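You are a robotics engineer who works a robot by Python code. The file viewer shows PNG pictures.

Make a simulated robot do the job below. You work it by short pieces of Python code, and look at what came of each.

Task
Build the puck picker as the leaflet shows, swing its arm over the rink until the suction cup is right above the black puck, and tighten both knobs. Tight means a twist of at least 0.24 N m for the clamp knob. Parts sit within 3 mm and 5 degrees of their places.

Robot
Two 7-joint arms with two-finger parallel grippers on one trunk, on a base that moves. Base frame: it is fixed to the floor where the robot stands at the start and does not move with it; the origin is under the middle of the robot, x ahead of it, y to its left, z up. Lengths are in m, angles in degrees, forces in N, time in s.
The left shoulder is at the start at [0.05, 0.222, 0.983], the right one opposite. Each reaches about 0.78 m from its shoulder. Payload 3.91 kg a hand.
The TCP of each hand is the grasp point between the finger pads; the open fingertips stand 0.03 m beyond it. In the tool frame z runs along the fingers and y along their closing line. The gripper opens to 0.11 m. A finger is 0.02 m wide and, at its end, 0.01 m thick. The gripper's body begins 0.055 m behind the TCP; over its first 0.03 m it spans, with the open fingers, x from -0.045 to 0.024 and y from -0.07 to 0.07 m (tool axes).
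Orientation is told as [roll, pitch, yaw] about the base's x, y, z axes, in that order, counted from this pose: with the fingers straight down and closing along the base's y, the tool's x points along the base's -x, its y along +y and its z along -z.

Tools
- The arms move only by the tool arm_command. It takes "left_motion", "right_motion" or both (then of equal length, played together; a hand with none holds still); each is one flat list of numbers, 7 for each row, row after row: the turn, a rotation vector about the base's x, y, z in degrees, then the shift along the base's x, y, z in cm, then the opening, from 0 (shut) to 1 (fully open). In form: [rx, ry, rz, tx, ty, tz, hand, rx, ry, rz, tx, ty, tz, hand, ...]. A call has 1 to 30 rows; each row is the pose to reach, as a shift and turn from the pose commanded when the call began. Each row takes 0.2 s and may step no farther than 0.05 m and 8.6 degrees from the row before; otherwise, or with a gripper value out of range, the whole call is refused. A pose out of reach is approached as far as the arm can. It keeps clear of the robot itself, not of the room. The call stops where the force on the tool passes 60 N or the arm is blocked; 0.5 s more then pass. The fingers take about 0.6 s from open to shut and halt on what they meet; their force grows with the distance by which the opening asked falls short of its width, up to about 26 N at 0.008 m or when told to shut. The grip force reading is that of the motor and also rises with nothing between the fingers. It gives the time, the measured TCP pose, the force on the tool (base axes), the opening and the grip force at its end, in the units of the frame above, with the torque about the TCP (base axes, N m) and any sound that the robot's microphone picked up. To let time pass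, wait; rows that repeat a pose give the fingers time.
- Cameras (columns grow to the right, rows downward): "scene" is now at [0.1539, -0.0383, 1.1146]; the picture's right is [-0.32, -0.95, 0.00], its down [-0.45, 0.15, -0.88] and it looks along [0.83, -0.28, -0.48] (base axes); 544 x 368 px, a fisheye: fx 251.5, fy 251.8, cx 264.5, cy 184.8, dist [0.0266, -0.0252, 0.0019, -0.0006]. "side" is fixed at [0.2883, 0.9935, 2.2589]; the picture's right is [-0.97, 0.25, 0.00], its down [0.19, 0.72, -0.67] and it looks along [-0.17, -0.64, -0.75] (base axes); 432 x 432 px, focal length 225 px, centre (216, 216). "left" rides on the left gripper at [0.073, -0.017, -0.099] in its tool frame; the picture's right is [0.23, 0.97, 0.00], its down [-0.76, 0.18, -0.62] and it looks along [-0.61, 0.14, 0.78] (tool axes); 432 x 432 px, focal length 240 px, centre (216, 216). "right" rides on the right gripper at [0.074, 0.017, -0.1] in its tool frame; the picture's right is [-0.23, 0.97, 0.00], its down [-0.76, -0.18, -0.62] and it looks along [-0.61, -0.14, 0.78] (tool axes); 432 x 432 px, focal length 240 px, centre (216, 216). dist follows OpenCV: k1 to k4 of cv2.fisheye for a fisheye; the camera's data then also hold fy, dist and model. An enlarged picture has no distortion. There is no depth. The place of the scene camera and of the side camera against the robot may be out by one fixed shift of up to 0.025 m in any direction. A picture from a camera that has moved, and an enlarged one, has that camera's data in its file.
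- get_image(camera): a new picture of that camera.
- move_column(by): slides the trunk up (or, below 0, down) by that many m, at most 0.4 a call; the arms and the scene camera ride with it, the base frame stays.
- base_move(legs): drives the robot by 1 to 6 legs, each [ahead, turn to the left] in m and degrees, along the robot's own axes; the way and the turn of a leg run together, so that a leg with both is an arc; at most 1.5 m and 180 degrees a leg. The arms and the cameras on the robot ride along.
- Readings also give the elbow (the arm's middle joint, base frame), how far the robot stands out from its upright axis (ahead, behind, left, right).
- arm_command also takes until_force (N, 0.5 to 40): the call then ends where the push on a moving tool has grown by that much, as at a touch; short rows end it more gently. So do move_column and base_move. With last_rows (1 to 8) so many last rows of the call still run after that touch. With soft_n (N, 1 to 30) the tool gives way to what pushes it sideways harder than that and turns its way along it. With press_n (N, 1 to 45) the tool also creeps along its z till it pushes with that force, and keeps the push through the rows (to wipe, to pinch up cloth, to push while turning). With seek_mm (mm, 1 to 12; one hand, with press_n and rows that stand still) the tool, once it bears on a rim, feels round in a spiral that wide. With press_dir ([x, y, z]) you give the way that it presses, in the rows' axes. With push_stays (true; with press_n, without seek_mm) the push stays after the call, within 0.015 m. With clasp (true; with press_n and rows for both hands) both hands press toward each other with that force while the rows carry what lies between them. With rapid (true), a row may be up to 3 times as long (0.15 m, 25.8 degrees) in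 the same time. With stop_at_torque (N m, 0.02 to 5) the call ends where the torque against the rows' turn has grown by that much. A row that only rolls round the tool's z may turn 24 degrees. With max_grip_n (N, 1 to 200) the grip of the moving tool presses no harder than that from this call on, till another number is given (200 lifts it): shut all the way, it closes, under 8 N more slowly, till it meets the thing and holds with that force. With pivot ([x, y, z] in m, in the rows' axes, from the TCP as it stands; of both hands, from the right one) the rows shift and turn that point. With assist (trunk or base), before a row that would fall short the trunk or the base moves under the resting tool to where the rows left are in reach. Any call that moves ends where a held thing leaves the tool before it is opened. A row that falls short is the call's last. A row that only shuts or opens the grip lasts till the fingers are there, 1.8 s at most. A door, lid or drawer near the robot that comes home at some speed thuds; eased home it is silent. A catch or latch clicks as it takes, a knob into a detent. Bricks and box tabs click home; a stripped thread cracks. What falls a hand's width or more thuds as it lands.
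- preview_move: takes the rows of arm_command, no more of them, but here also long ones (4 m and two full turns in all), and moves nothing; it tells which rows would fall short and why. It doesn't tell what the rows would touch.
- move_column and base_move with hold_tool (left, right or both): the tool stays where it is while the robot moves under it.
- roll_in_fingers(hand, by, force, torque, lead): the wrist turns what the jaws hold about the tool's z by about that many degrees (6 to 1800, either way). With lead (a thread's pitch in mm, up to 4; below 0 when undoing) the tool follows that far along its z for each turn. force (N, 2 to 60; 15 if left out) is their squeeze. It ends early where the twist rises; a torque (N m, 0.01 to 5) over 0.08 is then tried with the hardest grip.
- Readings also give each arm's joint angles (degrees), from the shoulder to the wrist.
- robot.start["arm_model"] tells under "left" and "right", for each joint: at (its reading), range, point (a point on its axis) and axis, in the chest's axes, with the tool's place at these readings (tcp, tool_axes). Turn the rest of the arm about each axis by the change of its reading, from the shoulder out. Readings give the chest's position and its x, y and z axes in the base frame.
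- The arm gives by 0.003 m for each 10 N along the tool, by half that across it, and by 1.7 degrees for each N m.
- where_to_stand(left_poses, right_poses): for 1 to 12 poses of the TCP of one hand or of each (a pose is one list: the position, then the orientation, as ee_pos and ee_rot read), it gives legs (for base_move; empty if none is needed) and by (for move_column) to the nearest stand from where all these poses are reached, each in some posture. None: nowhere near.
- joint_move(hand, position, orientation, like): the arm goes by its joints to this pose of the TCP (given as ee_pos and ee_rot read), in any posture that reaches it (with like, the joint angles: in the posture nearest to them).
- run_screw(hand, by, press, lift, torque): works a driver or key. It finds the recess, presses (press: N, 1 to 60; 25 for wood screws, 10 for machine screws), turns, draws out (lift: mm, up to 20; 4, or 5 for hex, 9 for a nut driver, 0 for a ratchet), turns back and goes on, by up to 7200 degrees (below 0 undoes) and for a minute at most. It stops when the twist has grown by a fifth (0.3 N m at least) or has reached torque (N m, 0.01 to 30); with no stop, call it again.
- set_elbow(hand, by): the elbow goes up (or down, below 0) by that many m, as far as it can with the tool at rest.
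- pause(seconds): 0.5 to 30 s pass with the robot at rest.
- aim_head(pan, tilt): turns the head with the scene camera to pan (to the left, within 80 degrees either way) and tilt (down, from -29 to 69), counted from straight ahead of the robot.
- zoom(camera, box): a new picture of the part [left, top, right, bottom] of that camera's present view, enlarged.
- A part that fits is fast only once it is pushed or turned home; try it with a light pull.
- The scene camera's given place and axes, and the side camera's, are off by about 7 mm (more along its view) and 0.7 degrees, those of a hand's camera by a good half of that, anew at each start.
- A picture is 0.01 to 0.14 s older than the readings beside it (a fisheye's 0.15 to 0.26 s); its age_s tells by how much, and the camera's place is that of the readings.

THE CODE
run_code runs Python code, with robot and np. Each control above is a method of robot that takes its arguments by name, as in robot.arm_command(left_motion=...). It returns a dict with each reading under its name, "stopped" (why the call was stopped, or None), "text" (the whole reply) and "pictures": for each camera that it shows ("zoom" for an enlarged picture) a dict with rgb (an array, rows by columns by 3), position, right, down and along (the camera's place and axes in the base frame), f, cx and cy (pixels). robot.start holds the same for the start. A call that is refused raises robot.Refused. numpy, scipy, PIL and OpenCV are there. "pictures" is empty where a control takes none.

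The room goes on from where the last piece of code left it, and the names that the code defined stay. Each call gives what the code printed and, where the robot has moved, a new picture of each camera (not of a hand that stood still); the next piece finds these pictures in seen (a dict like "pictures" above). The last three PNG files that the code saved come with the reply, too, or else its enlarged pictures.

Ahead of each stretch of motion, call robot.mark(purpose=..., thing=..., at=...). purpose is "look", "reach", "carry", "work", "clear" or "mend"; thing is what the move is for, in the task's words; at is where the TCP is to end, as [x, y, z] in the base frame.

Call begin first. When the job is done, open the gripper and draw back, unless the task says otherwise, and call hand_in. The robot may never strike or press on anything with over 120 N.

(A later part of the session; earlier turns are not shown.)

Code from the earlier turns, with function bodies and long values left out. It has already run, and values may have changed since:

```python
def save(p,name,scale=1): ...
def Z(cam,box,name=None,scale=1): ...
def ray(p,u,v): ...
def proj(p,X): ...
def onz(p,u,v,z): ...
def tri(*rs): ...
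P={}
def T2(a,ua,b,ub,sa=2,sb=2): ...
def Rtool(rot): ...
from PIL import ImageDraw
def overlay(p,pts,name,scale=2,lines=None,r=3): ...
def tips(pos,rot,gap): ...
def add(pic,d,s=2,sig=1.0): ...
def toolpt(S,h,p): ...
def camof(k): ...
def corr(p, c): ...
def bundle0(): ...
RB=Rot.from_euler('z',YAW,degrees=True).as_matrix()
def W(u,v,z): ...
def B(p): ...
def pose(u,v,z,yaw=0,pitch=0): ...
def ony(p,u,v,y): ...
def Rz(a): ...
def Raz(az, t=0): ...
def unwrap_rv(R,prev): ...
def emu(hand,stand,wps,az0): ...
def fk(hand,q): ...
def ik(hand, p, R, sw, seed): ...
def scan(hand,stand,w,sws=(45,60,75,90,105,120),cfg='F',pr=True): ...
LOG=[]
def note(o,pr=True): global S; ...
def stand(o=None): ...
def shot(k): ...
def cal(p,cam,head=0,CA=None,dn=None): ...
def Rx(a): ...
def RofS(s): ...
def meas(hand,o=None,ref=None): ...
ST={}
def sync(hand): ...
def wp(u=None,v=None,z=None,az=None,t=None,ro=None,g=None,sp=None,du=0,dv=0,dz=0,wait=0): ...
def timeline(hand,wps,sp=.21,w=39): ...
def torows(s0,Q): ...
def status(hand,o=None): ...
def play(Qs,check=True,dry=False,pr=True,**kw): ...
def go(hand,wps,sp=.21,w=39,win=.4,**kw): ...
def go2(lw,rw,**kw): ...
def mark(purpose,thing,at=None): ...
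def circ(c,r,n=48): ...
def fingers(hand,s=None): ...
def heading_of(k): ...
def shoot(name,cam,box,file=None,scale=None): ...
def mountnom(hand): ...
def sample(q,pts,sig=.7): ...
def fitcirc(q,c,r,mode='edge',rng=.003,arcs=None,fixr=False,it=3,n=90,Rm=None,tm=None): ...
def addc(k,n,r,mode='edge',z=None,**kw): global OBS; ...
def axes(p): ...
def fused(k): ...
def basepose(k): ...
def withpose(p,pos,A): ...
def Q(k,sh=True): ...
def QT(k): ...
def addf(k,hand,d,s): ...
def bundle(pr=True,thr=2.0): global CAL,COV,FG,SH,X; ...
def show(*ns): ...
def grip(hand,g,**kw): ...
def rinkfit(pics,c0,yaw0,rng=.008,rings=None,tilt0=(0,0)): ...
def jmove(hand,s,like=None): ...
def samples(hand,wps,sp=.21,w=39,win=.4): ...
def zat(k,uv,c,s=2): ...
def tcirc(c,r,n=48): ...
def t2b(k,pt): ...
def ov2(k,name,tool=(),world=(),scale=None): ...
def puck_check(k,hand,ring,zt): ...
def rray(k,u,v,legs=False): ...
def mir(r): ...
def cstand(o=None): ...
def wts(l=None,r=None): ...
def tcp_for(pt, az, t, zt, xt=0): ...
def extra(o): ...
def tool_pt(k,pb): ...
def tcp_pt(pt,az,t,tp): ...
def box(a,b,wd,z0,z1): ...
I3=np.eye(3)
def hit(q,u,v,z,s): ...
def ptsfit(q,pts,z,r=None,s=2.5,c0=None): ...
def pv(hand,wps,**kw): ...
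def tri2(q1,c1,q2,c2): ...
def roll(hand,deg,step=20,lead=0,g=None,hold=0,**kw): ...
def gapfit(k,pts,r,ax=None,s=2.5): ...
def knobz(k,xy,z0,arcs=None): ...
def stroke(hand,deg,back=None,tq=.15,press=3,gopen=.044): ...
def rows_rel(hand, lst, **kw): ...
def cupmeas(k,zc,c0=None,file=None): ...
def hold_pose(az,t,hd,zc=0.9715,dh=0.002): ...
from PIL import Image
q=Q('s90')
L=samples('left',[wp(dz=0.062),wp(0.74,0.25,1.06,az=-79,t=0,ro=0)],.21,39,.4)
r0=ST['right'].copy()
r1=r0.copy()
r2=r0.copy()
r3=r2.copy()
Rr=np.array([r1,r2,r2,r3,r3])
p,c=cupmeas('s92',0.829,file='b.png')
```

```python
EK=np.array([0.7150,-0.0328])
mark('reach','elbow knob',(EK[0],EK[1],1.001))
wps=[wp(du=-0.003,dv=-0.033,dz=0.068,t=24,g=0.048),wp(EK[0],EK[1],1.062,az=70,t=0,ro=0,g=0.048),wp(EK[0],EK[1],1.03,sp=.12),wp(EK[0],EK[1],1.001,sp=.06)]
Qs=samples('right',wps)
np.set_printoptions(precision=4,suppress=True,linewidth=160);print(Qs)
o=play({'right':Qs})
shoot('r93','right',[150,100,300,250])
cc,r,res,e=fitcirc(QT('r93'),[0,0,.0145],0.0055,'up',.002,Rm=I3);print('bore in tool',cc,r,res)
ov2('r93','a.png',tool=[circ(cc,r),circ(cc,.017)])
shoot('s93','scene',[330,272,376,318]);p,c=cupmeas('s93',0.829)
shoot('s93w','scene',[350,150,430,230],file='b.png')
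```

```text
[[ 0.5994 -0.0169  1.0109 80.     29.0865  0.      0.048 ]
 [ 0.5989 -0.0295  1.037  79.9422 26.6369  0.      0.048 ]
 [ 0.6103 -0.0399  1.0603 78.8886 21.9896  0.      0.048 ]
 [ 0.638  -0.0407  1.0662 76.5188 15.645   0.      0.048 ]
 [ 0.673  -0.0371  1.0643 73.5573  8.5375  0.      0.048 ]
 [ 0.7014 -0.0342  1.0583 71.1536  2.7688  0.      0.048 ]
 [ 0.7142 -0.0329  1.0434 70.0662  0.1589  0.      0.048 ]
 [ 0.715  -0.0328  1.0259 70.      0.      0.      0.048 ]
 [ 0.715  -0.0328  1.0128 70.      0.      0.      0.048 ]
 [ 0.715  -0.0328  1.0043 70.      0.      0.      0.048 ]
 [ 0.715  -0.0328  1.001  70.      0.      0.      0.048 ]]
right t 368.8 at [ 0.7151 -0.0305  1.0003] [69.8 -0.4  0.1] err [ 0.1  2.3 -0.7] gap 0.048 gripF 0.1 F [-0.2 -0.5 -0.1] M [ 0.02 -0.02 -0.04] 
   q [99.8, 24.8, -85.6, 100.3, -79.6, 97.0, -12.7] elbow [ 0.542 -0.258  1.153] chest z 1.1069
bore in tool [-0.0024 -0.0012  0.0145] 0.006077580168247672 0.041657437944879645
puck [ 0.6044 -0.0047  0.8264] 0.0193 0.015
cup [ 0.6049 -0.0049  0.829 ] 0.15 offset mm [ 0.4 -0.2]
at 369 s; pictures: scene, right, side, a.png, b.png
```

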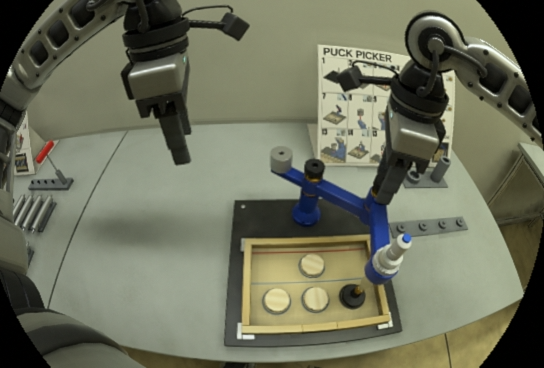

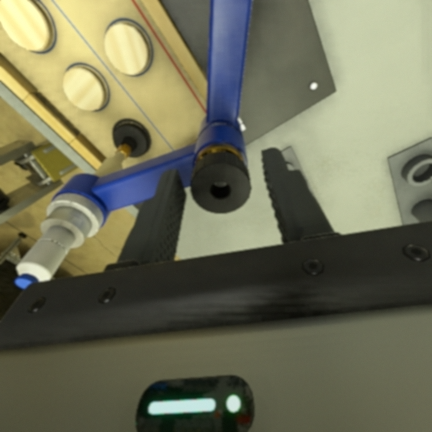

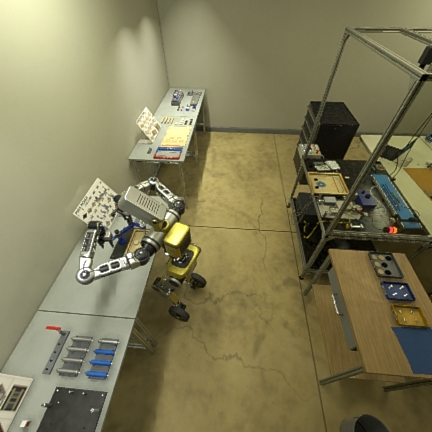

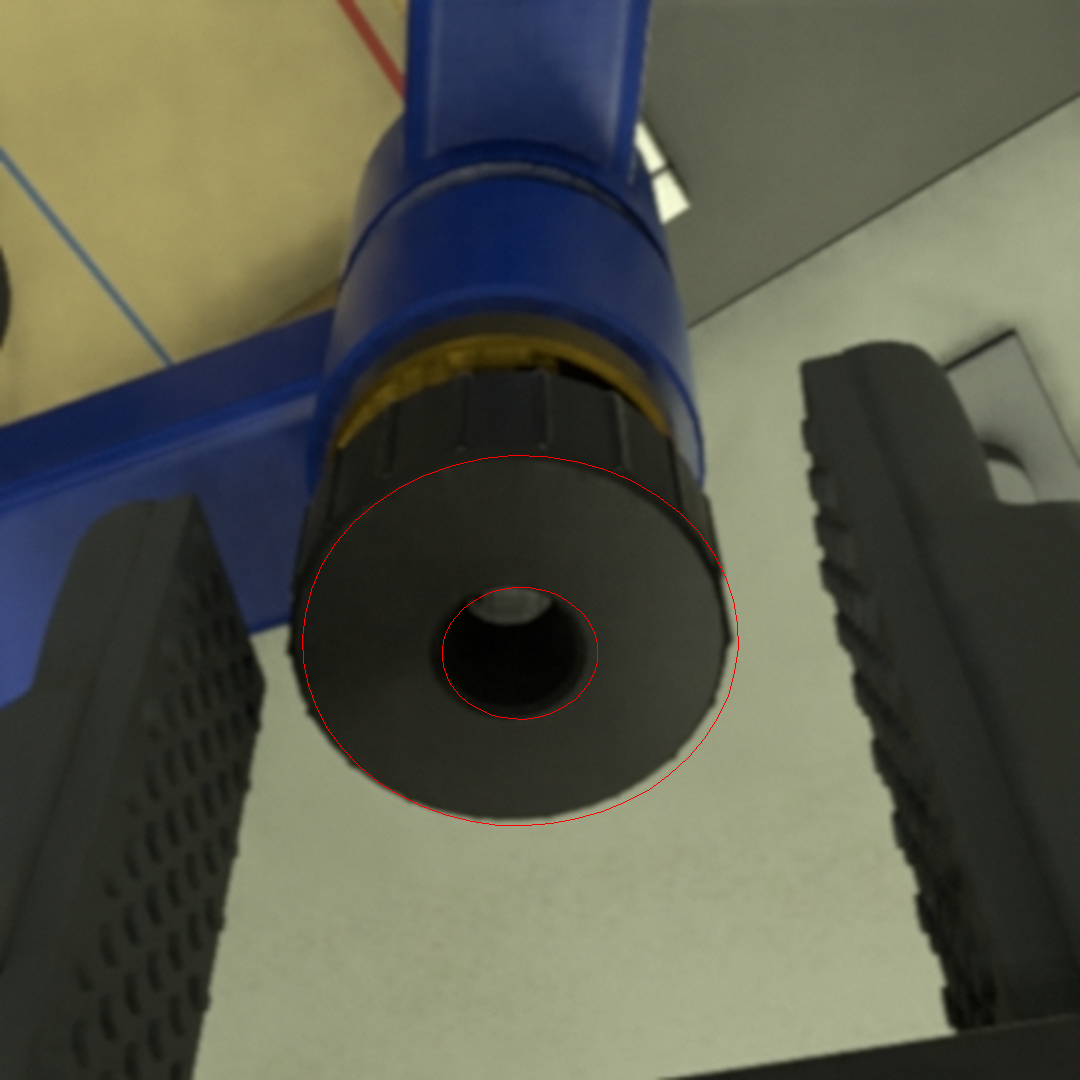

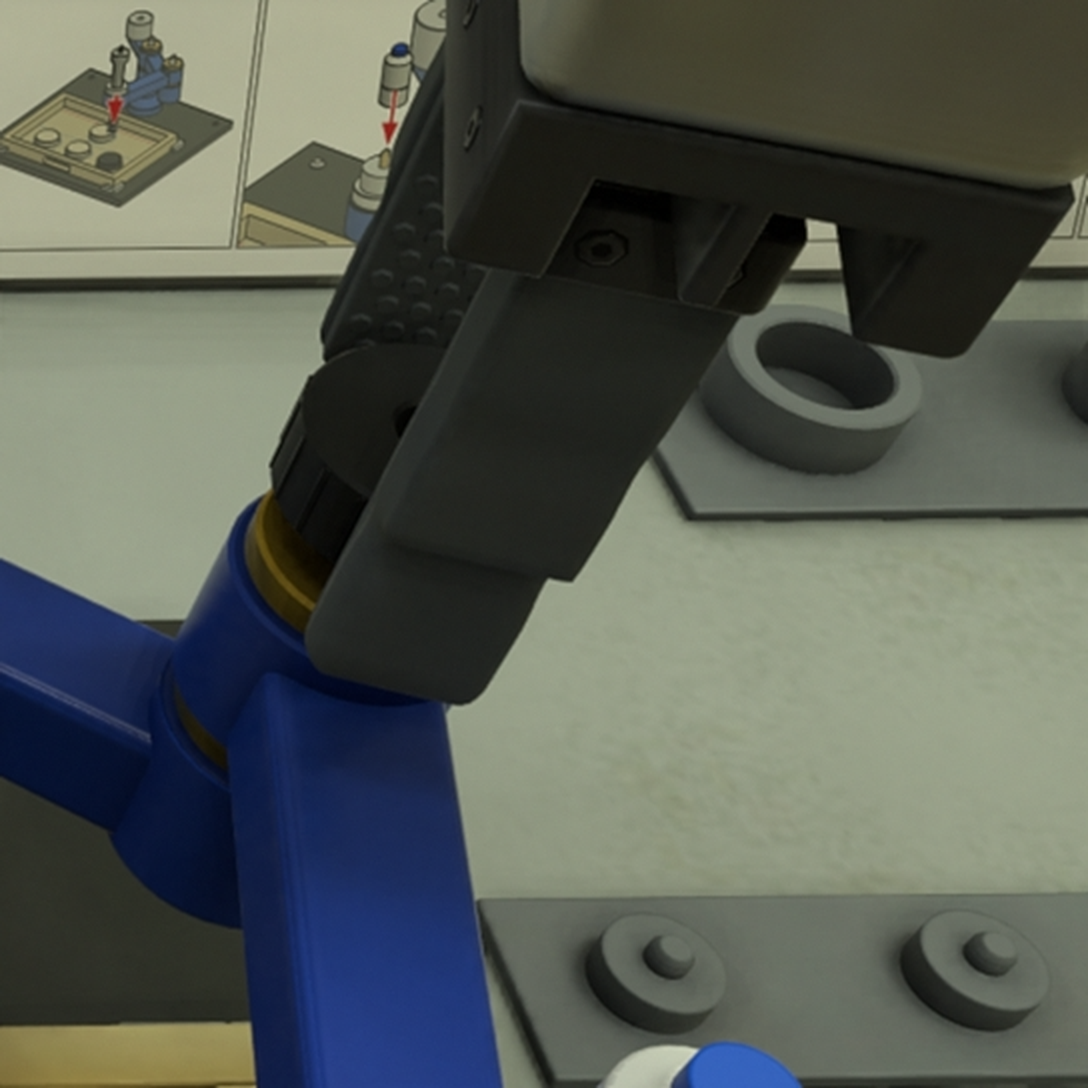

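```python
d=RofS(ST['right'])@np.array([-0.0022,-0.0018,0]);print(d)
o=go('right',[wp(du=d[0],dv=d[1],g=0.043)])
shoot('r94','right',[150,100,300,250])
cc,r,res,e=fitcirc(QT('r94'),[0,0,.0145],0.0055,'up',.002,Rm=I3);print('bore in tool',cc,r,res)
c2,r2,res2,e2=fitcirc(QT('r94'),[0,0,.0155],0.017,'up',.002,arcs=[(100,260)],fixr=True,Rm=I3);print('rim in tool',c2,r2,res2)
ov2('r94','a.png',tool=[circ([0,0,.0145],.006),circ([0,0,.0155],.017)])
for l in LOG[-16:]: print(l['text'][:160].replace('\n',' '))
```

```text
[-0.0024 -0.0015  0.    ]
right t 370.1 at [ 0.7121 -0.0321  1.0016] [69.8 -0.3  0.1] err [-0.5  2.1  0.6] gap 0.043 gripF 0.1 F [ 0.1 -0.4  0.9] M [-0.04 -0.    0.01] 
   q [99.8, 25.5, -85.5, 101.0, -79.6, 97.0, -12.7] elbow [ 0.543 -0.264  1.153] chest z 1.1069
bore in tool [0.0004 0.0005 0.0145] 0.006132870220572949 0.030919120960464647
rim in tool [-0.0001  0.0006  0.0155] 0.017 0.09132659105421867
time_s: 314.0 left_ee_pos: [0.7611, -0.1989, 0.9684] left_ee_rot: [0.4, 0.3, -121.0] left_force: [2.1, -1.0, 0.3] left_mean force: [0.42, -0.35, 0.12] left_mome
time_s: 317.6 left_ee_pos: [0.7609, -0.1982, 0.967] left_ee_rot: [0.1, -0.4, -72.9] left_force: [2.1, -0.8, 3.4] left_moment: [-0.13, 0.11, 0.05] left_finger_ga
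time_s: 318.4 left_ee_pos: [0.7596, -0.1985, 0.9685] left_ee_rot: [0.4, 0.1, -73.2] left_force: [0.3, 0.2, -0.7] left_moment: [0.02, 0.0, -0.02] left_finger_gap
time_s: 321.5 left_ee_pos: [0.7593, -0.198, 0.9685] left_ee_rot: [0.1, 0.2, -120.7] left_force: [-0.3, 0.9, 0.0] left_moment: [0.0, 0.0, 0.01] left_finger_gap: 
time_s: 322.6 left_ee_pos: [0.7607, -0.1987, 0.9691] left_ee_rot: [0.4, 0.0, -121.0] left_force: [1.8, -1.2, 0.1] left_mean force: [0.78, -0.77, -0.31] left_mom
time_s: 326.0 left_ee_pos: [0.7604, -0.1986, 0.9664] left_ee_rot: [0.1, -0.5, -49.1] left_force: [4.9, -1.8, 3.3] left_moment: [-0.23, -0.04, 0.04] left_finger_
time_s: 326.7 left_ee_pos: [0.7601, -0.1983, 0.969] left_ee_rot: [0.6, -0.3, -49.2] left_force: [0.8, -0.7, -0.2] left_moment: [-0.02, -0.02, -0.02] left_finger
time_s: 329.4 left_ee_pos: [0.7602, -0.1986, 0.9689] left_ee_rot: [-0.3, 0.9, -152.7] left_force: [-0.1, -0.4, -0.4] left_moment: [0.03, -0.01, 0.04] left_finge
time_s: 334.7 left_ee_pos: [0.7601, -0.1988, 0.9691] left_ee_rot: [0.0, 0.8, -153.0] left_force: [0.2, 0.5, -0.4] left_moment: [0.0, 0.01, 0.03] left_finger_gap
time_s: 336.1 left_ee_pos: [0.7602, -0.1988, 0.9691] left_ee_rot: [0.0, 0.8, -153.0] left_force: [0.3, -0.1, 0.1] left_mean force: [0.34, -0.25, 0.13] left_mome
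time_s: 339.0 left_ee_pos: [0.7602, -0.1988, 0.969] left_ee_rot: [0.0, 0.8, -153.0] left_force: [0.8, -1.1, -0.8] left_moment: [0.04, 0.0, 0.02] left_finger_gap
time_s: 339.9 left_ee_pos: [0.7604, -0.1986, 0.9691] left_ee_rot: [0.2, 0.1, -153.0] left_force: [-1.9, -3.1, 0.8] left_mean force: [-1.19, -2.84, -0.02] left_m
time_s: 364.1 left_ee_pos: [0.76, -0.1984, 0.9669] left_ee_rot: [0.1, 0.4, 81.6] left_force: [0.0, -0.2, -0.1] left_mean force: [0.05, -0.01, -0.14] left_moment
time_s: 366.3 left_ee_pos: [0.7826, -0.0028, 1.0615] left_ee_rot: [-0.6, 0.3, 82.2] left_force: [0.4, 0.3, -0.1] left_moment: [0.0, -0.01, 0.0] left_finger_gap:
time_s: 368.8 left_ee_pos: [0.7811, -0.0044, 1.0604] left_ee_rot: [-0.5, 0.2, 82.2] left_force: [0.2, 0.6, -1.1] left_moment: [-0.03, 0.02, 0.01] left_finger_ga
time_s: 370.1 left_ee_pos: [0.781, -0.0045, 1.0604] left_ee_rot: [-0.5, 0.2, 82.2] left_force: [0.1, -0.5, -0.1] left_moment: [-0.01, 0.01, 0.03] left_finger_ga
at 370 s; pictures: scene, right, side, a.png
```

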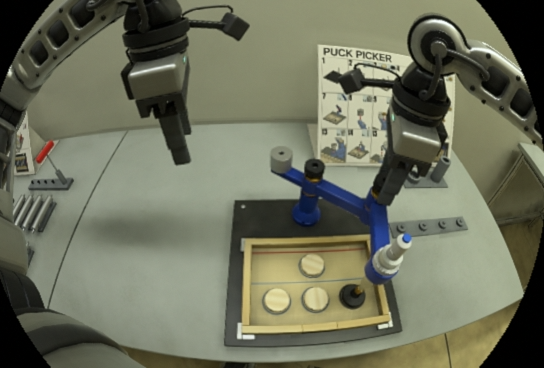

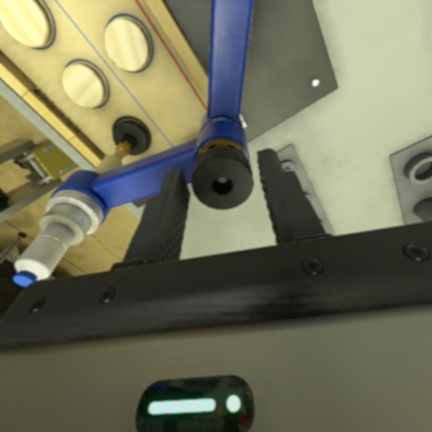

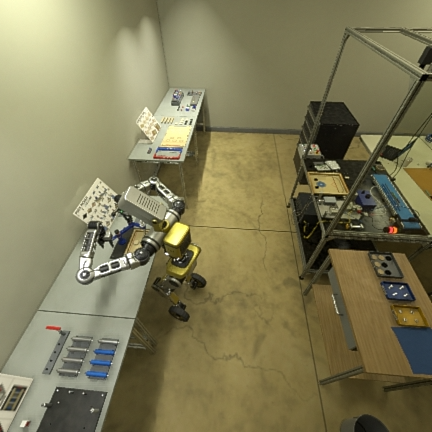

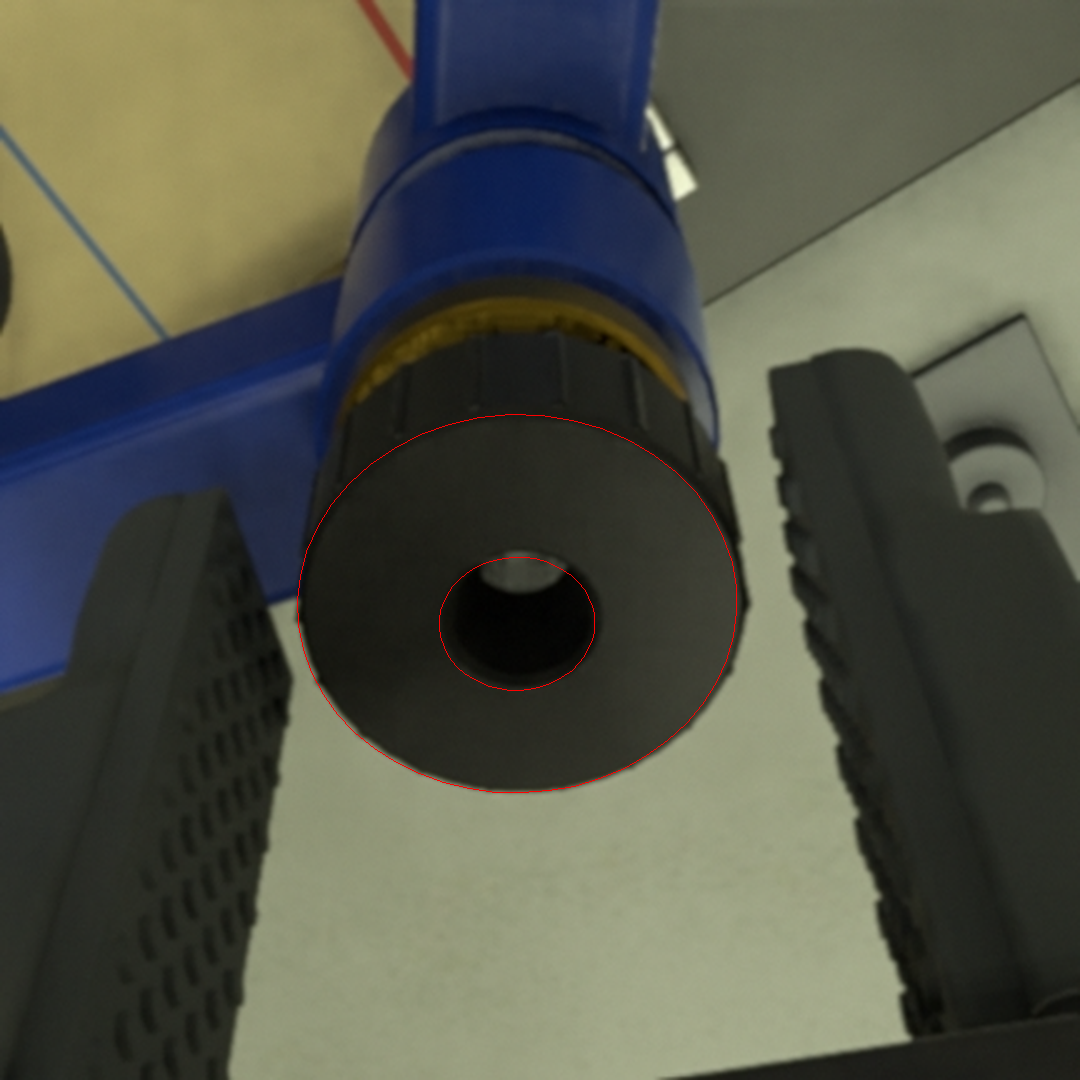

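```python
mark('work','elbow knob',(0.7125,-0.032,1.0))
o=note(robot.roll_in_fingers(hand='right',by=600,force=15,lead=1.5))
print(o['stopped']);print(o['text'][-900:])
print(meas('right'))
shoot('s95','scene',[330,272,376,318]);p,c=cupmeas('s95',0.829,file='b.png')
shoot('s95w','scene',[320,160,460,300],file='a.png')
```

```text
None
_force: [0.8, -0.1, -1.2]
left_mean force: [-0.02, 0.04, -0.03]
left_moment: [-0.06, -0.04, -0.02]
left_finger_gap: 0.051
left_finger_force: 0.0
left_joint angles: [107.1, 57.4, -78.7, 120.8, -68.7, 106.6, 7.9]
left_elbow: [0.8368, 0.2658, 1.1605]
right_ee_pos: [0.6654, -0.2615, 0.9992]
right_ee_rot: [-0.2, -0.8, 170.2]
right_force: [0.3, -0.7, -1.2]
right_mean force: [-0.11, 0.09, -0.3]
right_moment: [0.02, 0.0, 0.01]
right_finger_gap: 0.0506
right_finger_force: 0.1
right_joint angles: [94.8, 24.4, -79.9, 100.1, -82.8, 101.6, 48.4]
right_elbow: [0.4318, -0.4218, 1.1303]
trunk travel left (down, up): [-0.347, 0.135]
robot x, y, heading: [0.381, 0.0377, -38.4]
stands out: [0.508, 0.293, 0.526, 0.387]
chest position: [0.3794, 0.0361, 1.1069]
chest axes: [[0.7846, -0.62, 0.0], [0.62, 0.7846, 0.0], [0.0, 0.0, 1.0]]
head pan, tilt: [18.9, 47.0]
stops so far: 1
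fingers rolled: 600.0
strokes: 5
[ 0.7143 -0.0306  0.9992  9.2    -0.8     0.2     0.0506]
puck [ 0.6044 -0.0047  0.8264] 0.0193 0.015
cup [ 0.6039 -0.0091  0.829 ] 0.132 offset mm [-0.5 -4.4]
at 407 s; pictures: scene, right, side, b.png, a.png
```

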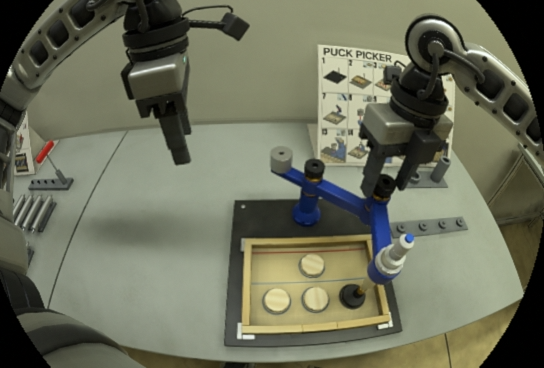

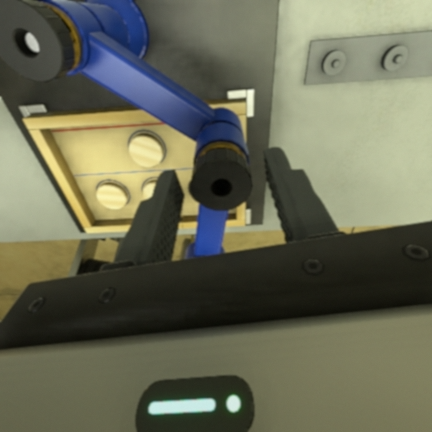

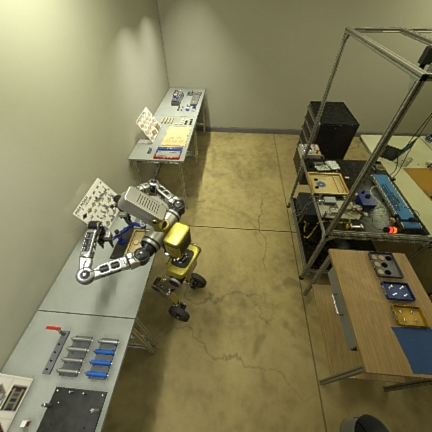

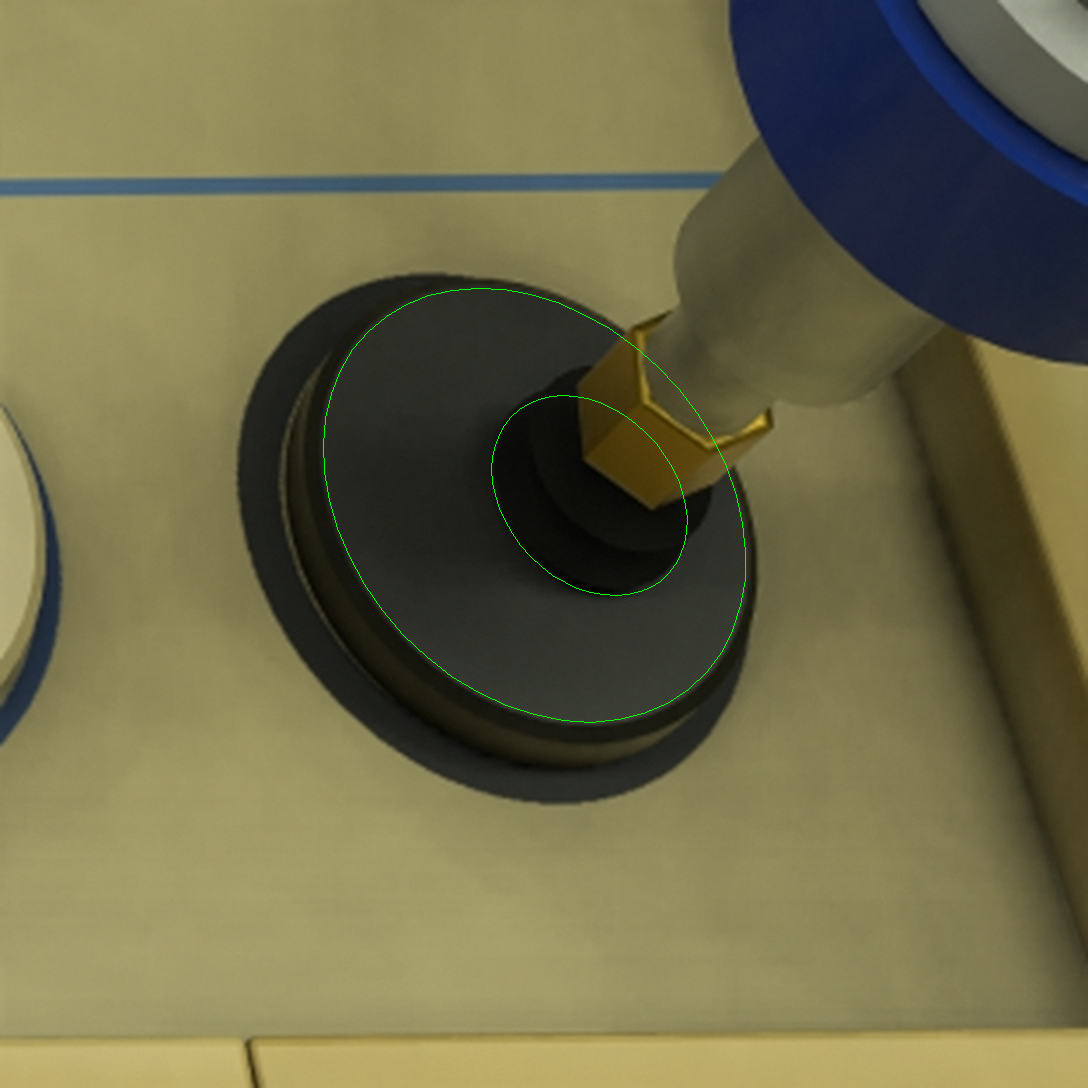

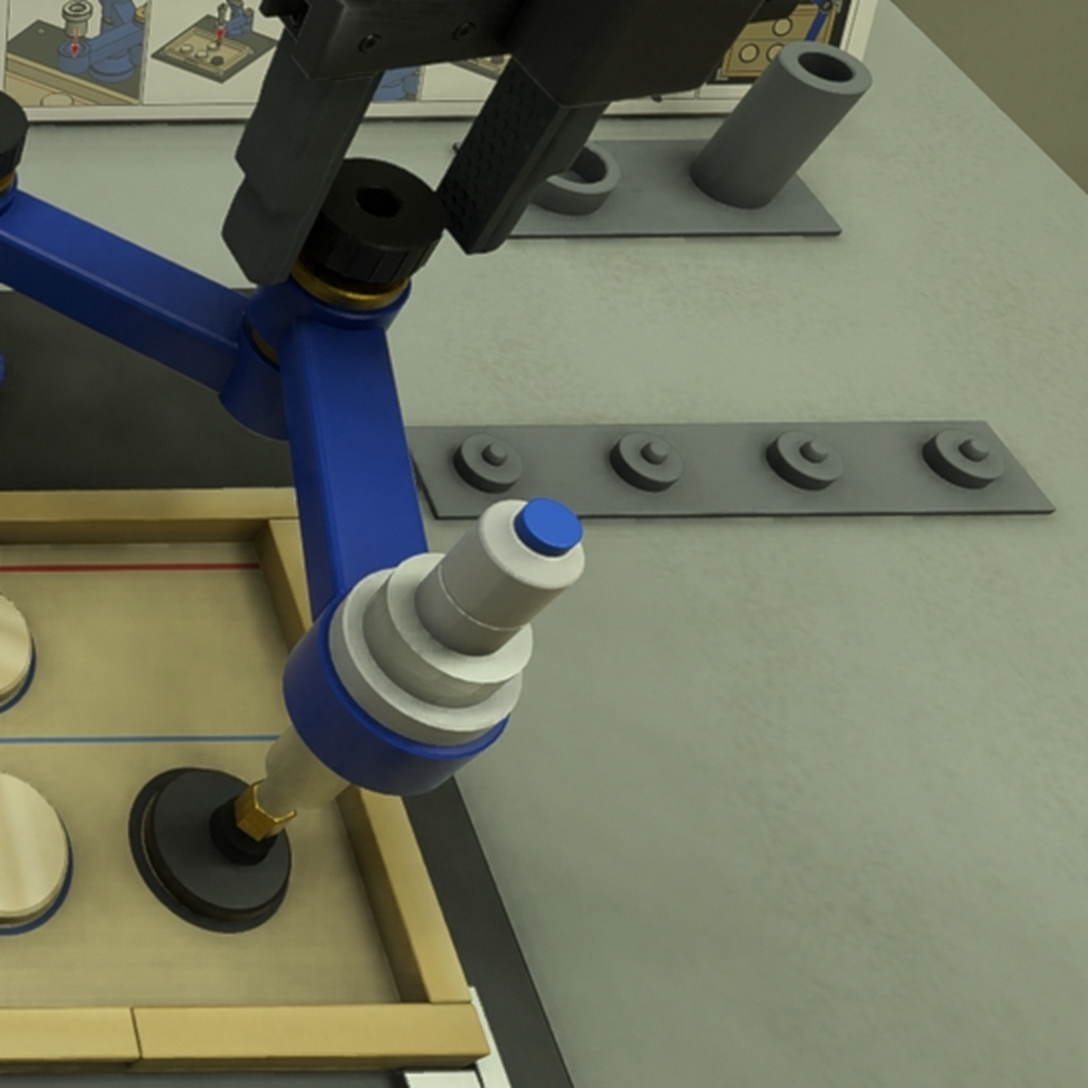

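```python
ST['right'][3]=9.2;ST['right'][6]=0.0506;sync('right');print(ST['right'])
shoot('s96','scene',[355,160,415,230],file='a.png')
shoot('s96p','scene',[290,145,340,203],file='b.png')
shoot('r96','right',[150,100,300,250],file='c.png')
for k in ('s90','s96'):
    print(k,knobz(k,(0.7145,-0.0323),0.987 if k=='s90' else 0.9845))
cc,r,res,e=fitcirc(QT('r96'),[0,0,.0145],0.0055,'up',.002,Rm=I3);print('bore in tool',cc,r,res)
print(o['text'][:300])
```

```text
[ 0.7143 -0.0306  0.9992  9.2    -0.8     0.2     0.0506]
s90 (array([ 0.7144, -0.0324,  0.9876]), 0.17)
s96 (array([ 0.7145, -0.0323,  0.9852]), 0.174)
bore in tool [-0.0007 -0.0003  0.0145] 0.006053284609390902 0.04651918374277454
time_s: 407.4
left_ee_pos: [0.781, -0.0045, 1.0604]
left_ee_rot: [-0.5, 0.2, 82.2]
left_force: [0.8, -0.1, -1.2]
left_mean force: [-0.02, 0.04, -0.03]
left_moment: [-0.06, -0.04, -0.02]
left_finger_gap: 0.051
left_finger_force: 0.0
left_joint angles: [107.1, 57.4, -78.7, 120.8, -68.7, 106.6, 7.9]
le
at 407 s; pictures: a.png, b.png, c.png
```

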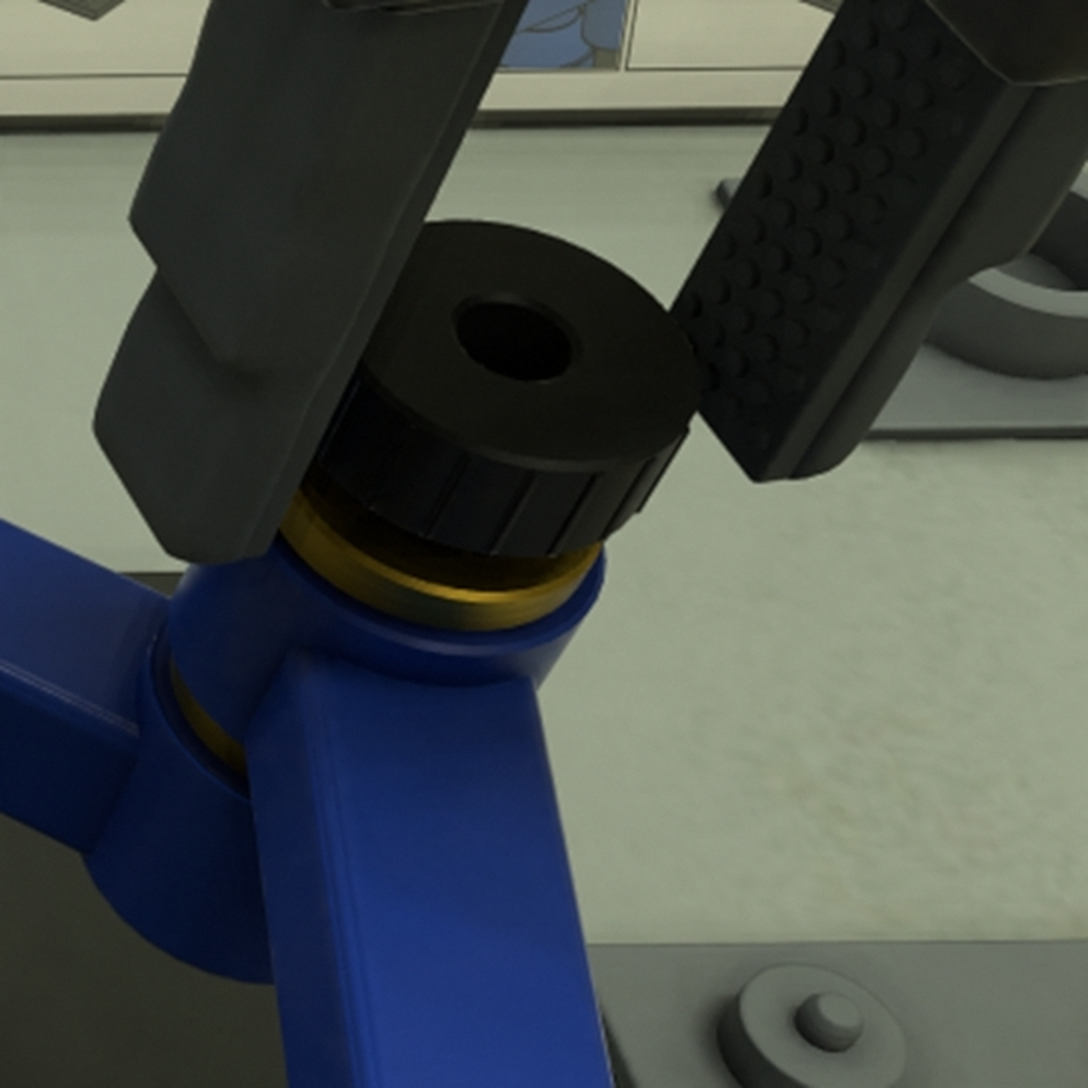

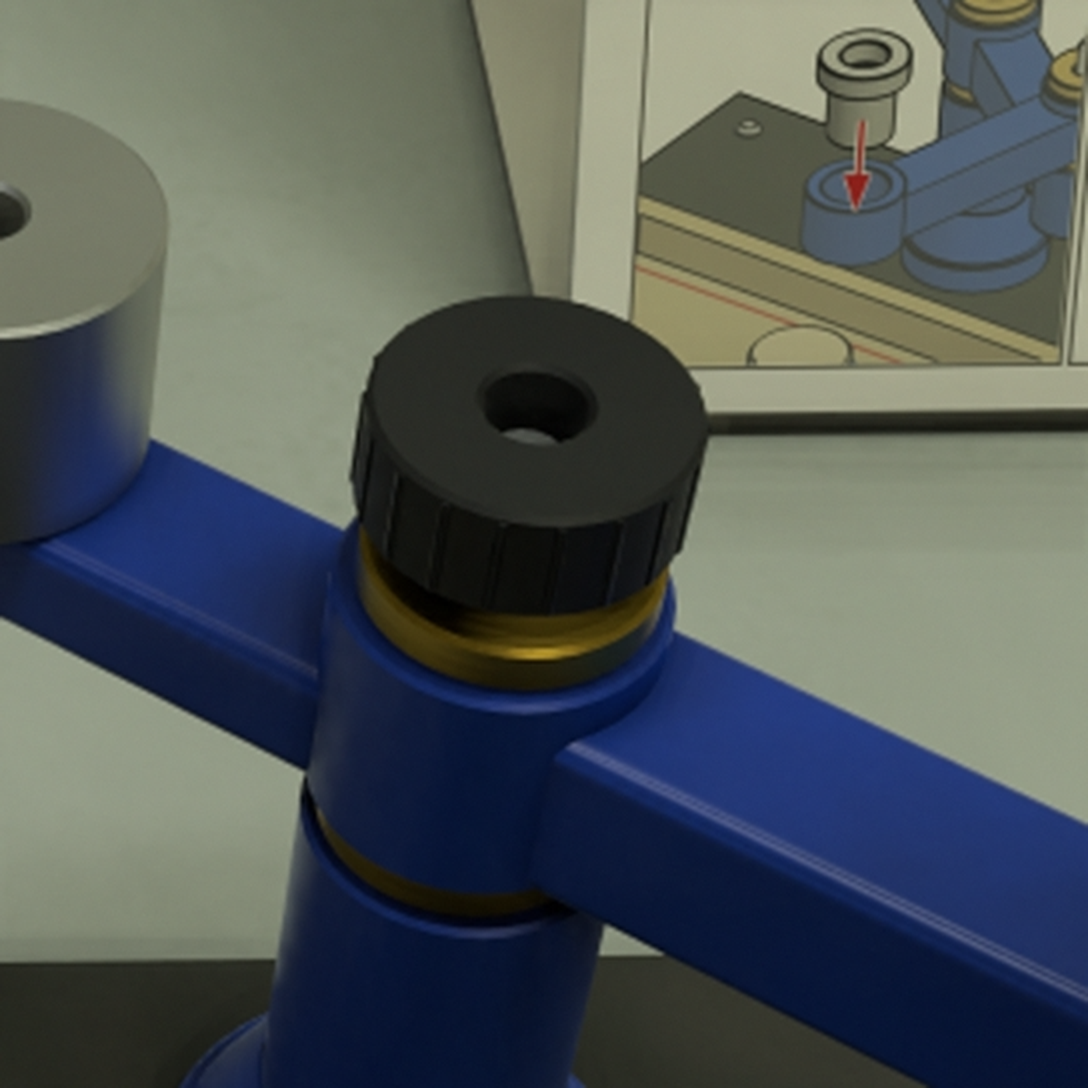

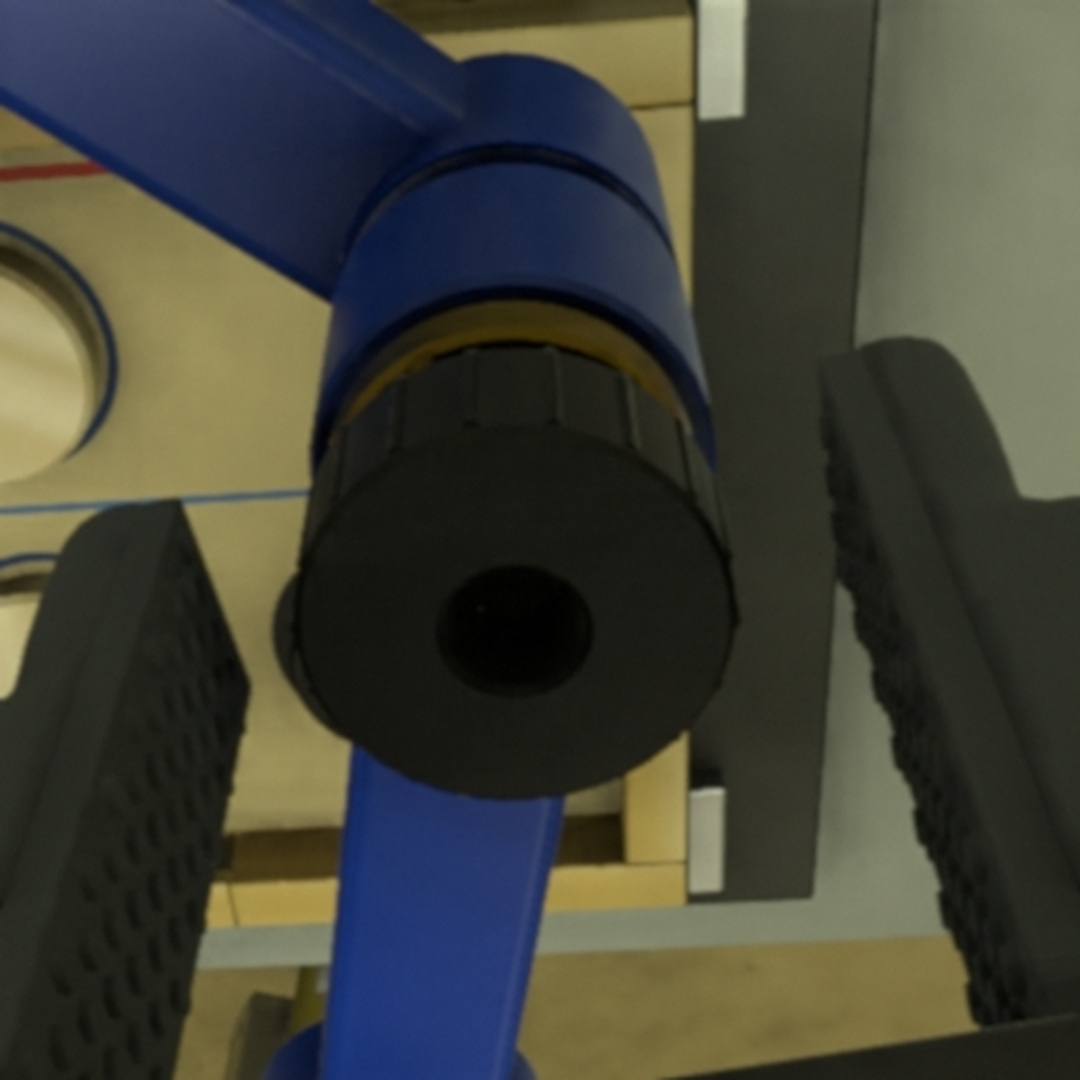

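```python
def unroll(k,xy,r,z0,z1,half=70):
    q=Q(k);o=B(q['position']);a0=np.arctan2(o[1]-xy[1],o[0]-xy[0])
    a=a0+np.radians(np.linspace(-half,half,260));z=np.arange(z1,z0,-0.00005)
    pts=np.stack([xy[0]+r*np.cos(a)[None]+0*z[:,None],xy[1]+r*np.sin(a)[None]+0*z[:,None],z[:,None]+0*a[None]],-1)
    return np.nan_to_num(sample(q,pts@RB.T)),z
pz=knobz('s96p',(0.7834,0.0603),0.953);print(pz)
ez=knobz('s96',(0.7145,-0.0323),0.985);print(ez)
ims=[]
for k,pp in (('s96p',pz[0]),('s96',ez[0])):
    for r in (0.0160,0.017):
        im,z=unroll(k,pp[:2],r,pp[2]-0.04,pp[2]+0.005);ims.append(im)
n=min(len(i) for i in ims)
im=np.hstack([i[:n] for i in ims]);im=(255*(np.clip(im/ (255 if im.max()>2 else 1),0,1))**0.55).astype(np.uint8)
I=Image.fromarray(im);d=ImageDraw.Draw(I)
for mm in range(0,41,5):
    y=(5+mm)*20
    for x in range(0,1040,260): d.line([(x,y),(x+25,y)],fill=(255,0,0))
    d.text((28,y-5),str(-mm),fill=(255,255,0))
I.save('a.png')
```

```text
(array([0.7833, 0.0598, 0.9534]), 0.26)
(array([ 0.7145, -0.0323,  0.9852]), 0.179)
at 407 s; pictures: a.png
```

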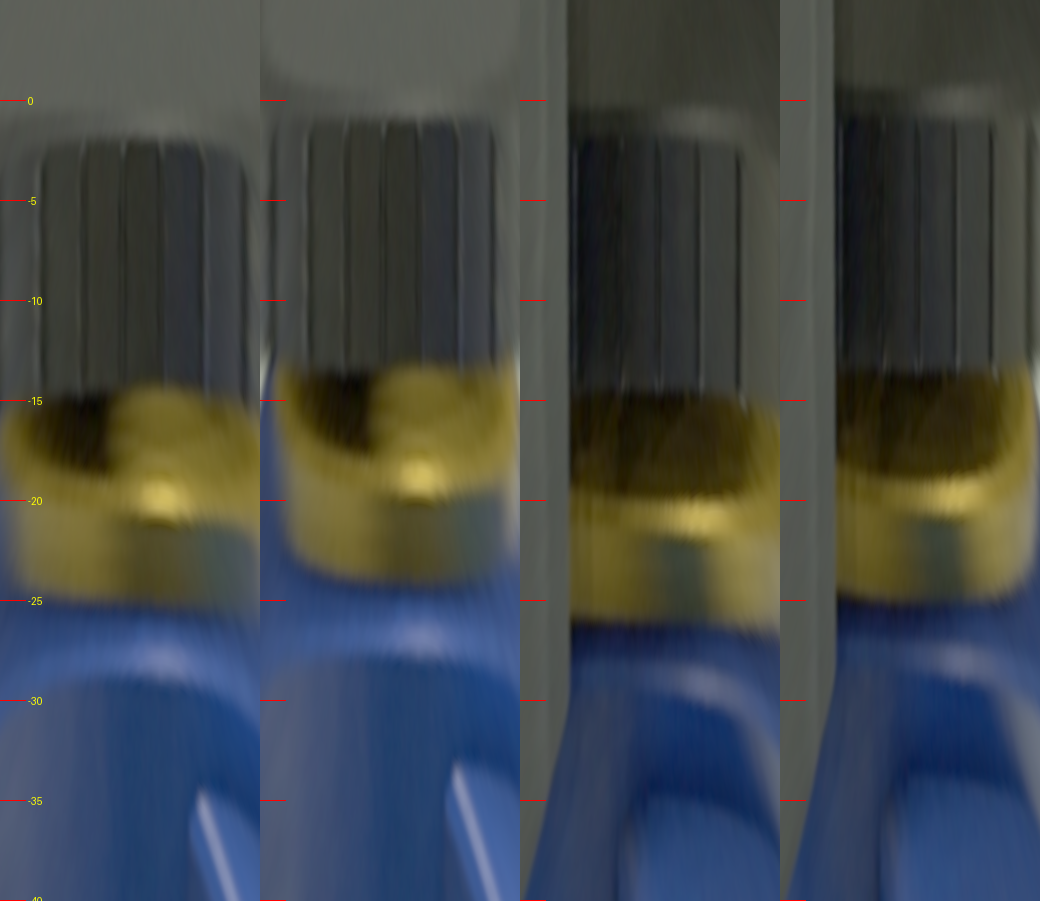

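```python
from scipy.spatial import cKDTree
def boxpts(lo,hi,s=0.005):
    g=[np.linspace(a,b,max(2,int((b-a)/s)+1)) for a,b in zip(lo,hi)]
    X=np.stack(np.meshgrid(*g,indexing='ij'),-1).reshape(-1,3)
    m=np.any(np.isclose(X,lo)|np.isclose(X,hi),1);return X[m]
def handpts(side,g=0.045):
    sy=1 if side=='right' else -1
    L=[boxpts([-.045,-.07,-.085],[.024,.07,-.055]),boxpts([-.04,-.07,-.125],[.035,.07,-.085]),
       boxpts([.055,sy*.017-.025,-.13],[.10,sy*.017+.025,-.085]),boxpts([.03,-.01,-.15],[.07,.01,-.115])]
    for s in (1,-1): L.append(boxpts([-.011,min(s*g/2,s*(g/2+.018)),-.055],[.011,max(s*g/2,s*(g/2+.018)),.03]))
    a=np.radians(np.arange(0,360,8));z=np.arange(-.28,-.125,.006)
    L.append(np.stack([np.tile(.052*np.cos(a),len(z)),np.tile(.052*np.sin(a),len(z)),np.repeat(z,len(a))],1))
    return np.vstack(L)
HL,HR=handpts('left',.03),handpts('right',.05)
def clear(ql,qr):
    A=HL@RofS(ql).T+ql[:3];Bp=HR@RofS(qr).T+qr[:3]
    return cKDTree(A).query(Bp)[0].min()
hd=np.array([0.6005,-0.0105])
azs=list(range(-100,170,15));print('           ',azs)
for az,t in [(-70,35),(-80,35),(-80,45),(-90,40),(-100,45),(-100,55),(-110,50),(-120,55),(-120,65),(-60,30),(-60,40),(-50,35)]:
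    pz=hold_pose(az,t,hd);ql=np.r_[pz,az,t,0,.046]
    cl=[int(1e3*clear(ql,np.r_[.7135,-.032,.999,a,0,0,.05])) for a in azs]
    up=ql.copy();up[:3]-=RofS(ql)[:,2]*0.06
    tx=robot.preview_move(left_motion=torows(ST['left'],np.array([up,ql])))['text']
    print(az,t,cl,'\n     ',tx[:230].replace('\n',' '))
```

```text
            [-100, -85, -70, -55, -40, -25, -10, 5, 20, 35, 50, 65, 80, 95, 110, 125, 140, 155]
-70 35 [2, 0, 2, 10, 15, 15, 15, 4, 12, 0, 1, 1, 2, 0, 4, 1, 0, 0] 
      every row is in reach
-80 35 [1, 1, 0, 6, 16, 16, 12, 1, 1, 1, 0, 1, 1, 1, 0, 0, 0, 0] 
      every row is in reach
-80 45 [8, 4, 17, 28, 28, 28, 17, 5, 14, 3, 9, 11, 8, 7, 12, 2, 0, 0] 
      left hand would fall short: row 1 (row 1: joint 4 at its end (1 is at the shoulder); short by 0.029 m and 5.0 degrees; another posture of the arm reaches the last pose; with assist the robot looks for a place from which the rows a
-90 40 [1, 1, 1, 12, 20, 16, 6, 1, 1, 0, 1, 2, 3, 1, 1, 1, 0, 0] 
      every row is in reach
-100 45 [0, 1, 5, 14, 13, 8, 0, 0, 0, 1, 0, 1, 3, 1, 0, 0, 0, 0] 
      every row is in reach
-100 55 [3, 12, 24, 25, 21, 14, 0, 2, 3, 5, 4, 9, 3, 11, 2, 0, 0, 0] 
      every row is in reach
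-110 50 [0, 0, 4, 7, 5, 1, 0, 0, 0, 0, 0, 1, 1, 0, 1, 0, 0, 0] 
      every row is in reach
-120 55 [0, 1, 2, 2, 0, 0, 1, 0, 0, 0, 0, 0, 1, 0, 0, 0, 0, 0] 
      every row is in reach
-120 65 [2, 14, 14, 10, 2, 1, 1, 0, 0, 0, 0, 1, 7, 2, 0, 0, 0, 0] 
      every row is in reach
-60 30 [1, 1, 1, 3, 9, 9, 9, 9, 9, 0, 1, 0, 1, 1, 1, 1, 1, 0] 
      every row is in reach
-60 40 [9, 5, 16, 28, 28, 28, 29, 24, 16, 4, 9, 11, 9, 7, 20, 17, 3, 0] 
      every row is in reach
-50 35 [3, 1, 6, 21, 22, 22, 22, 22, 12, 2, 3, 5, 3, 2, 11, 20, 5, 1] 
      every row is in reach
at 407 s; pictures: scene, side
```

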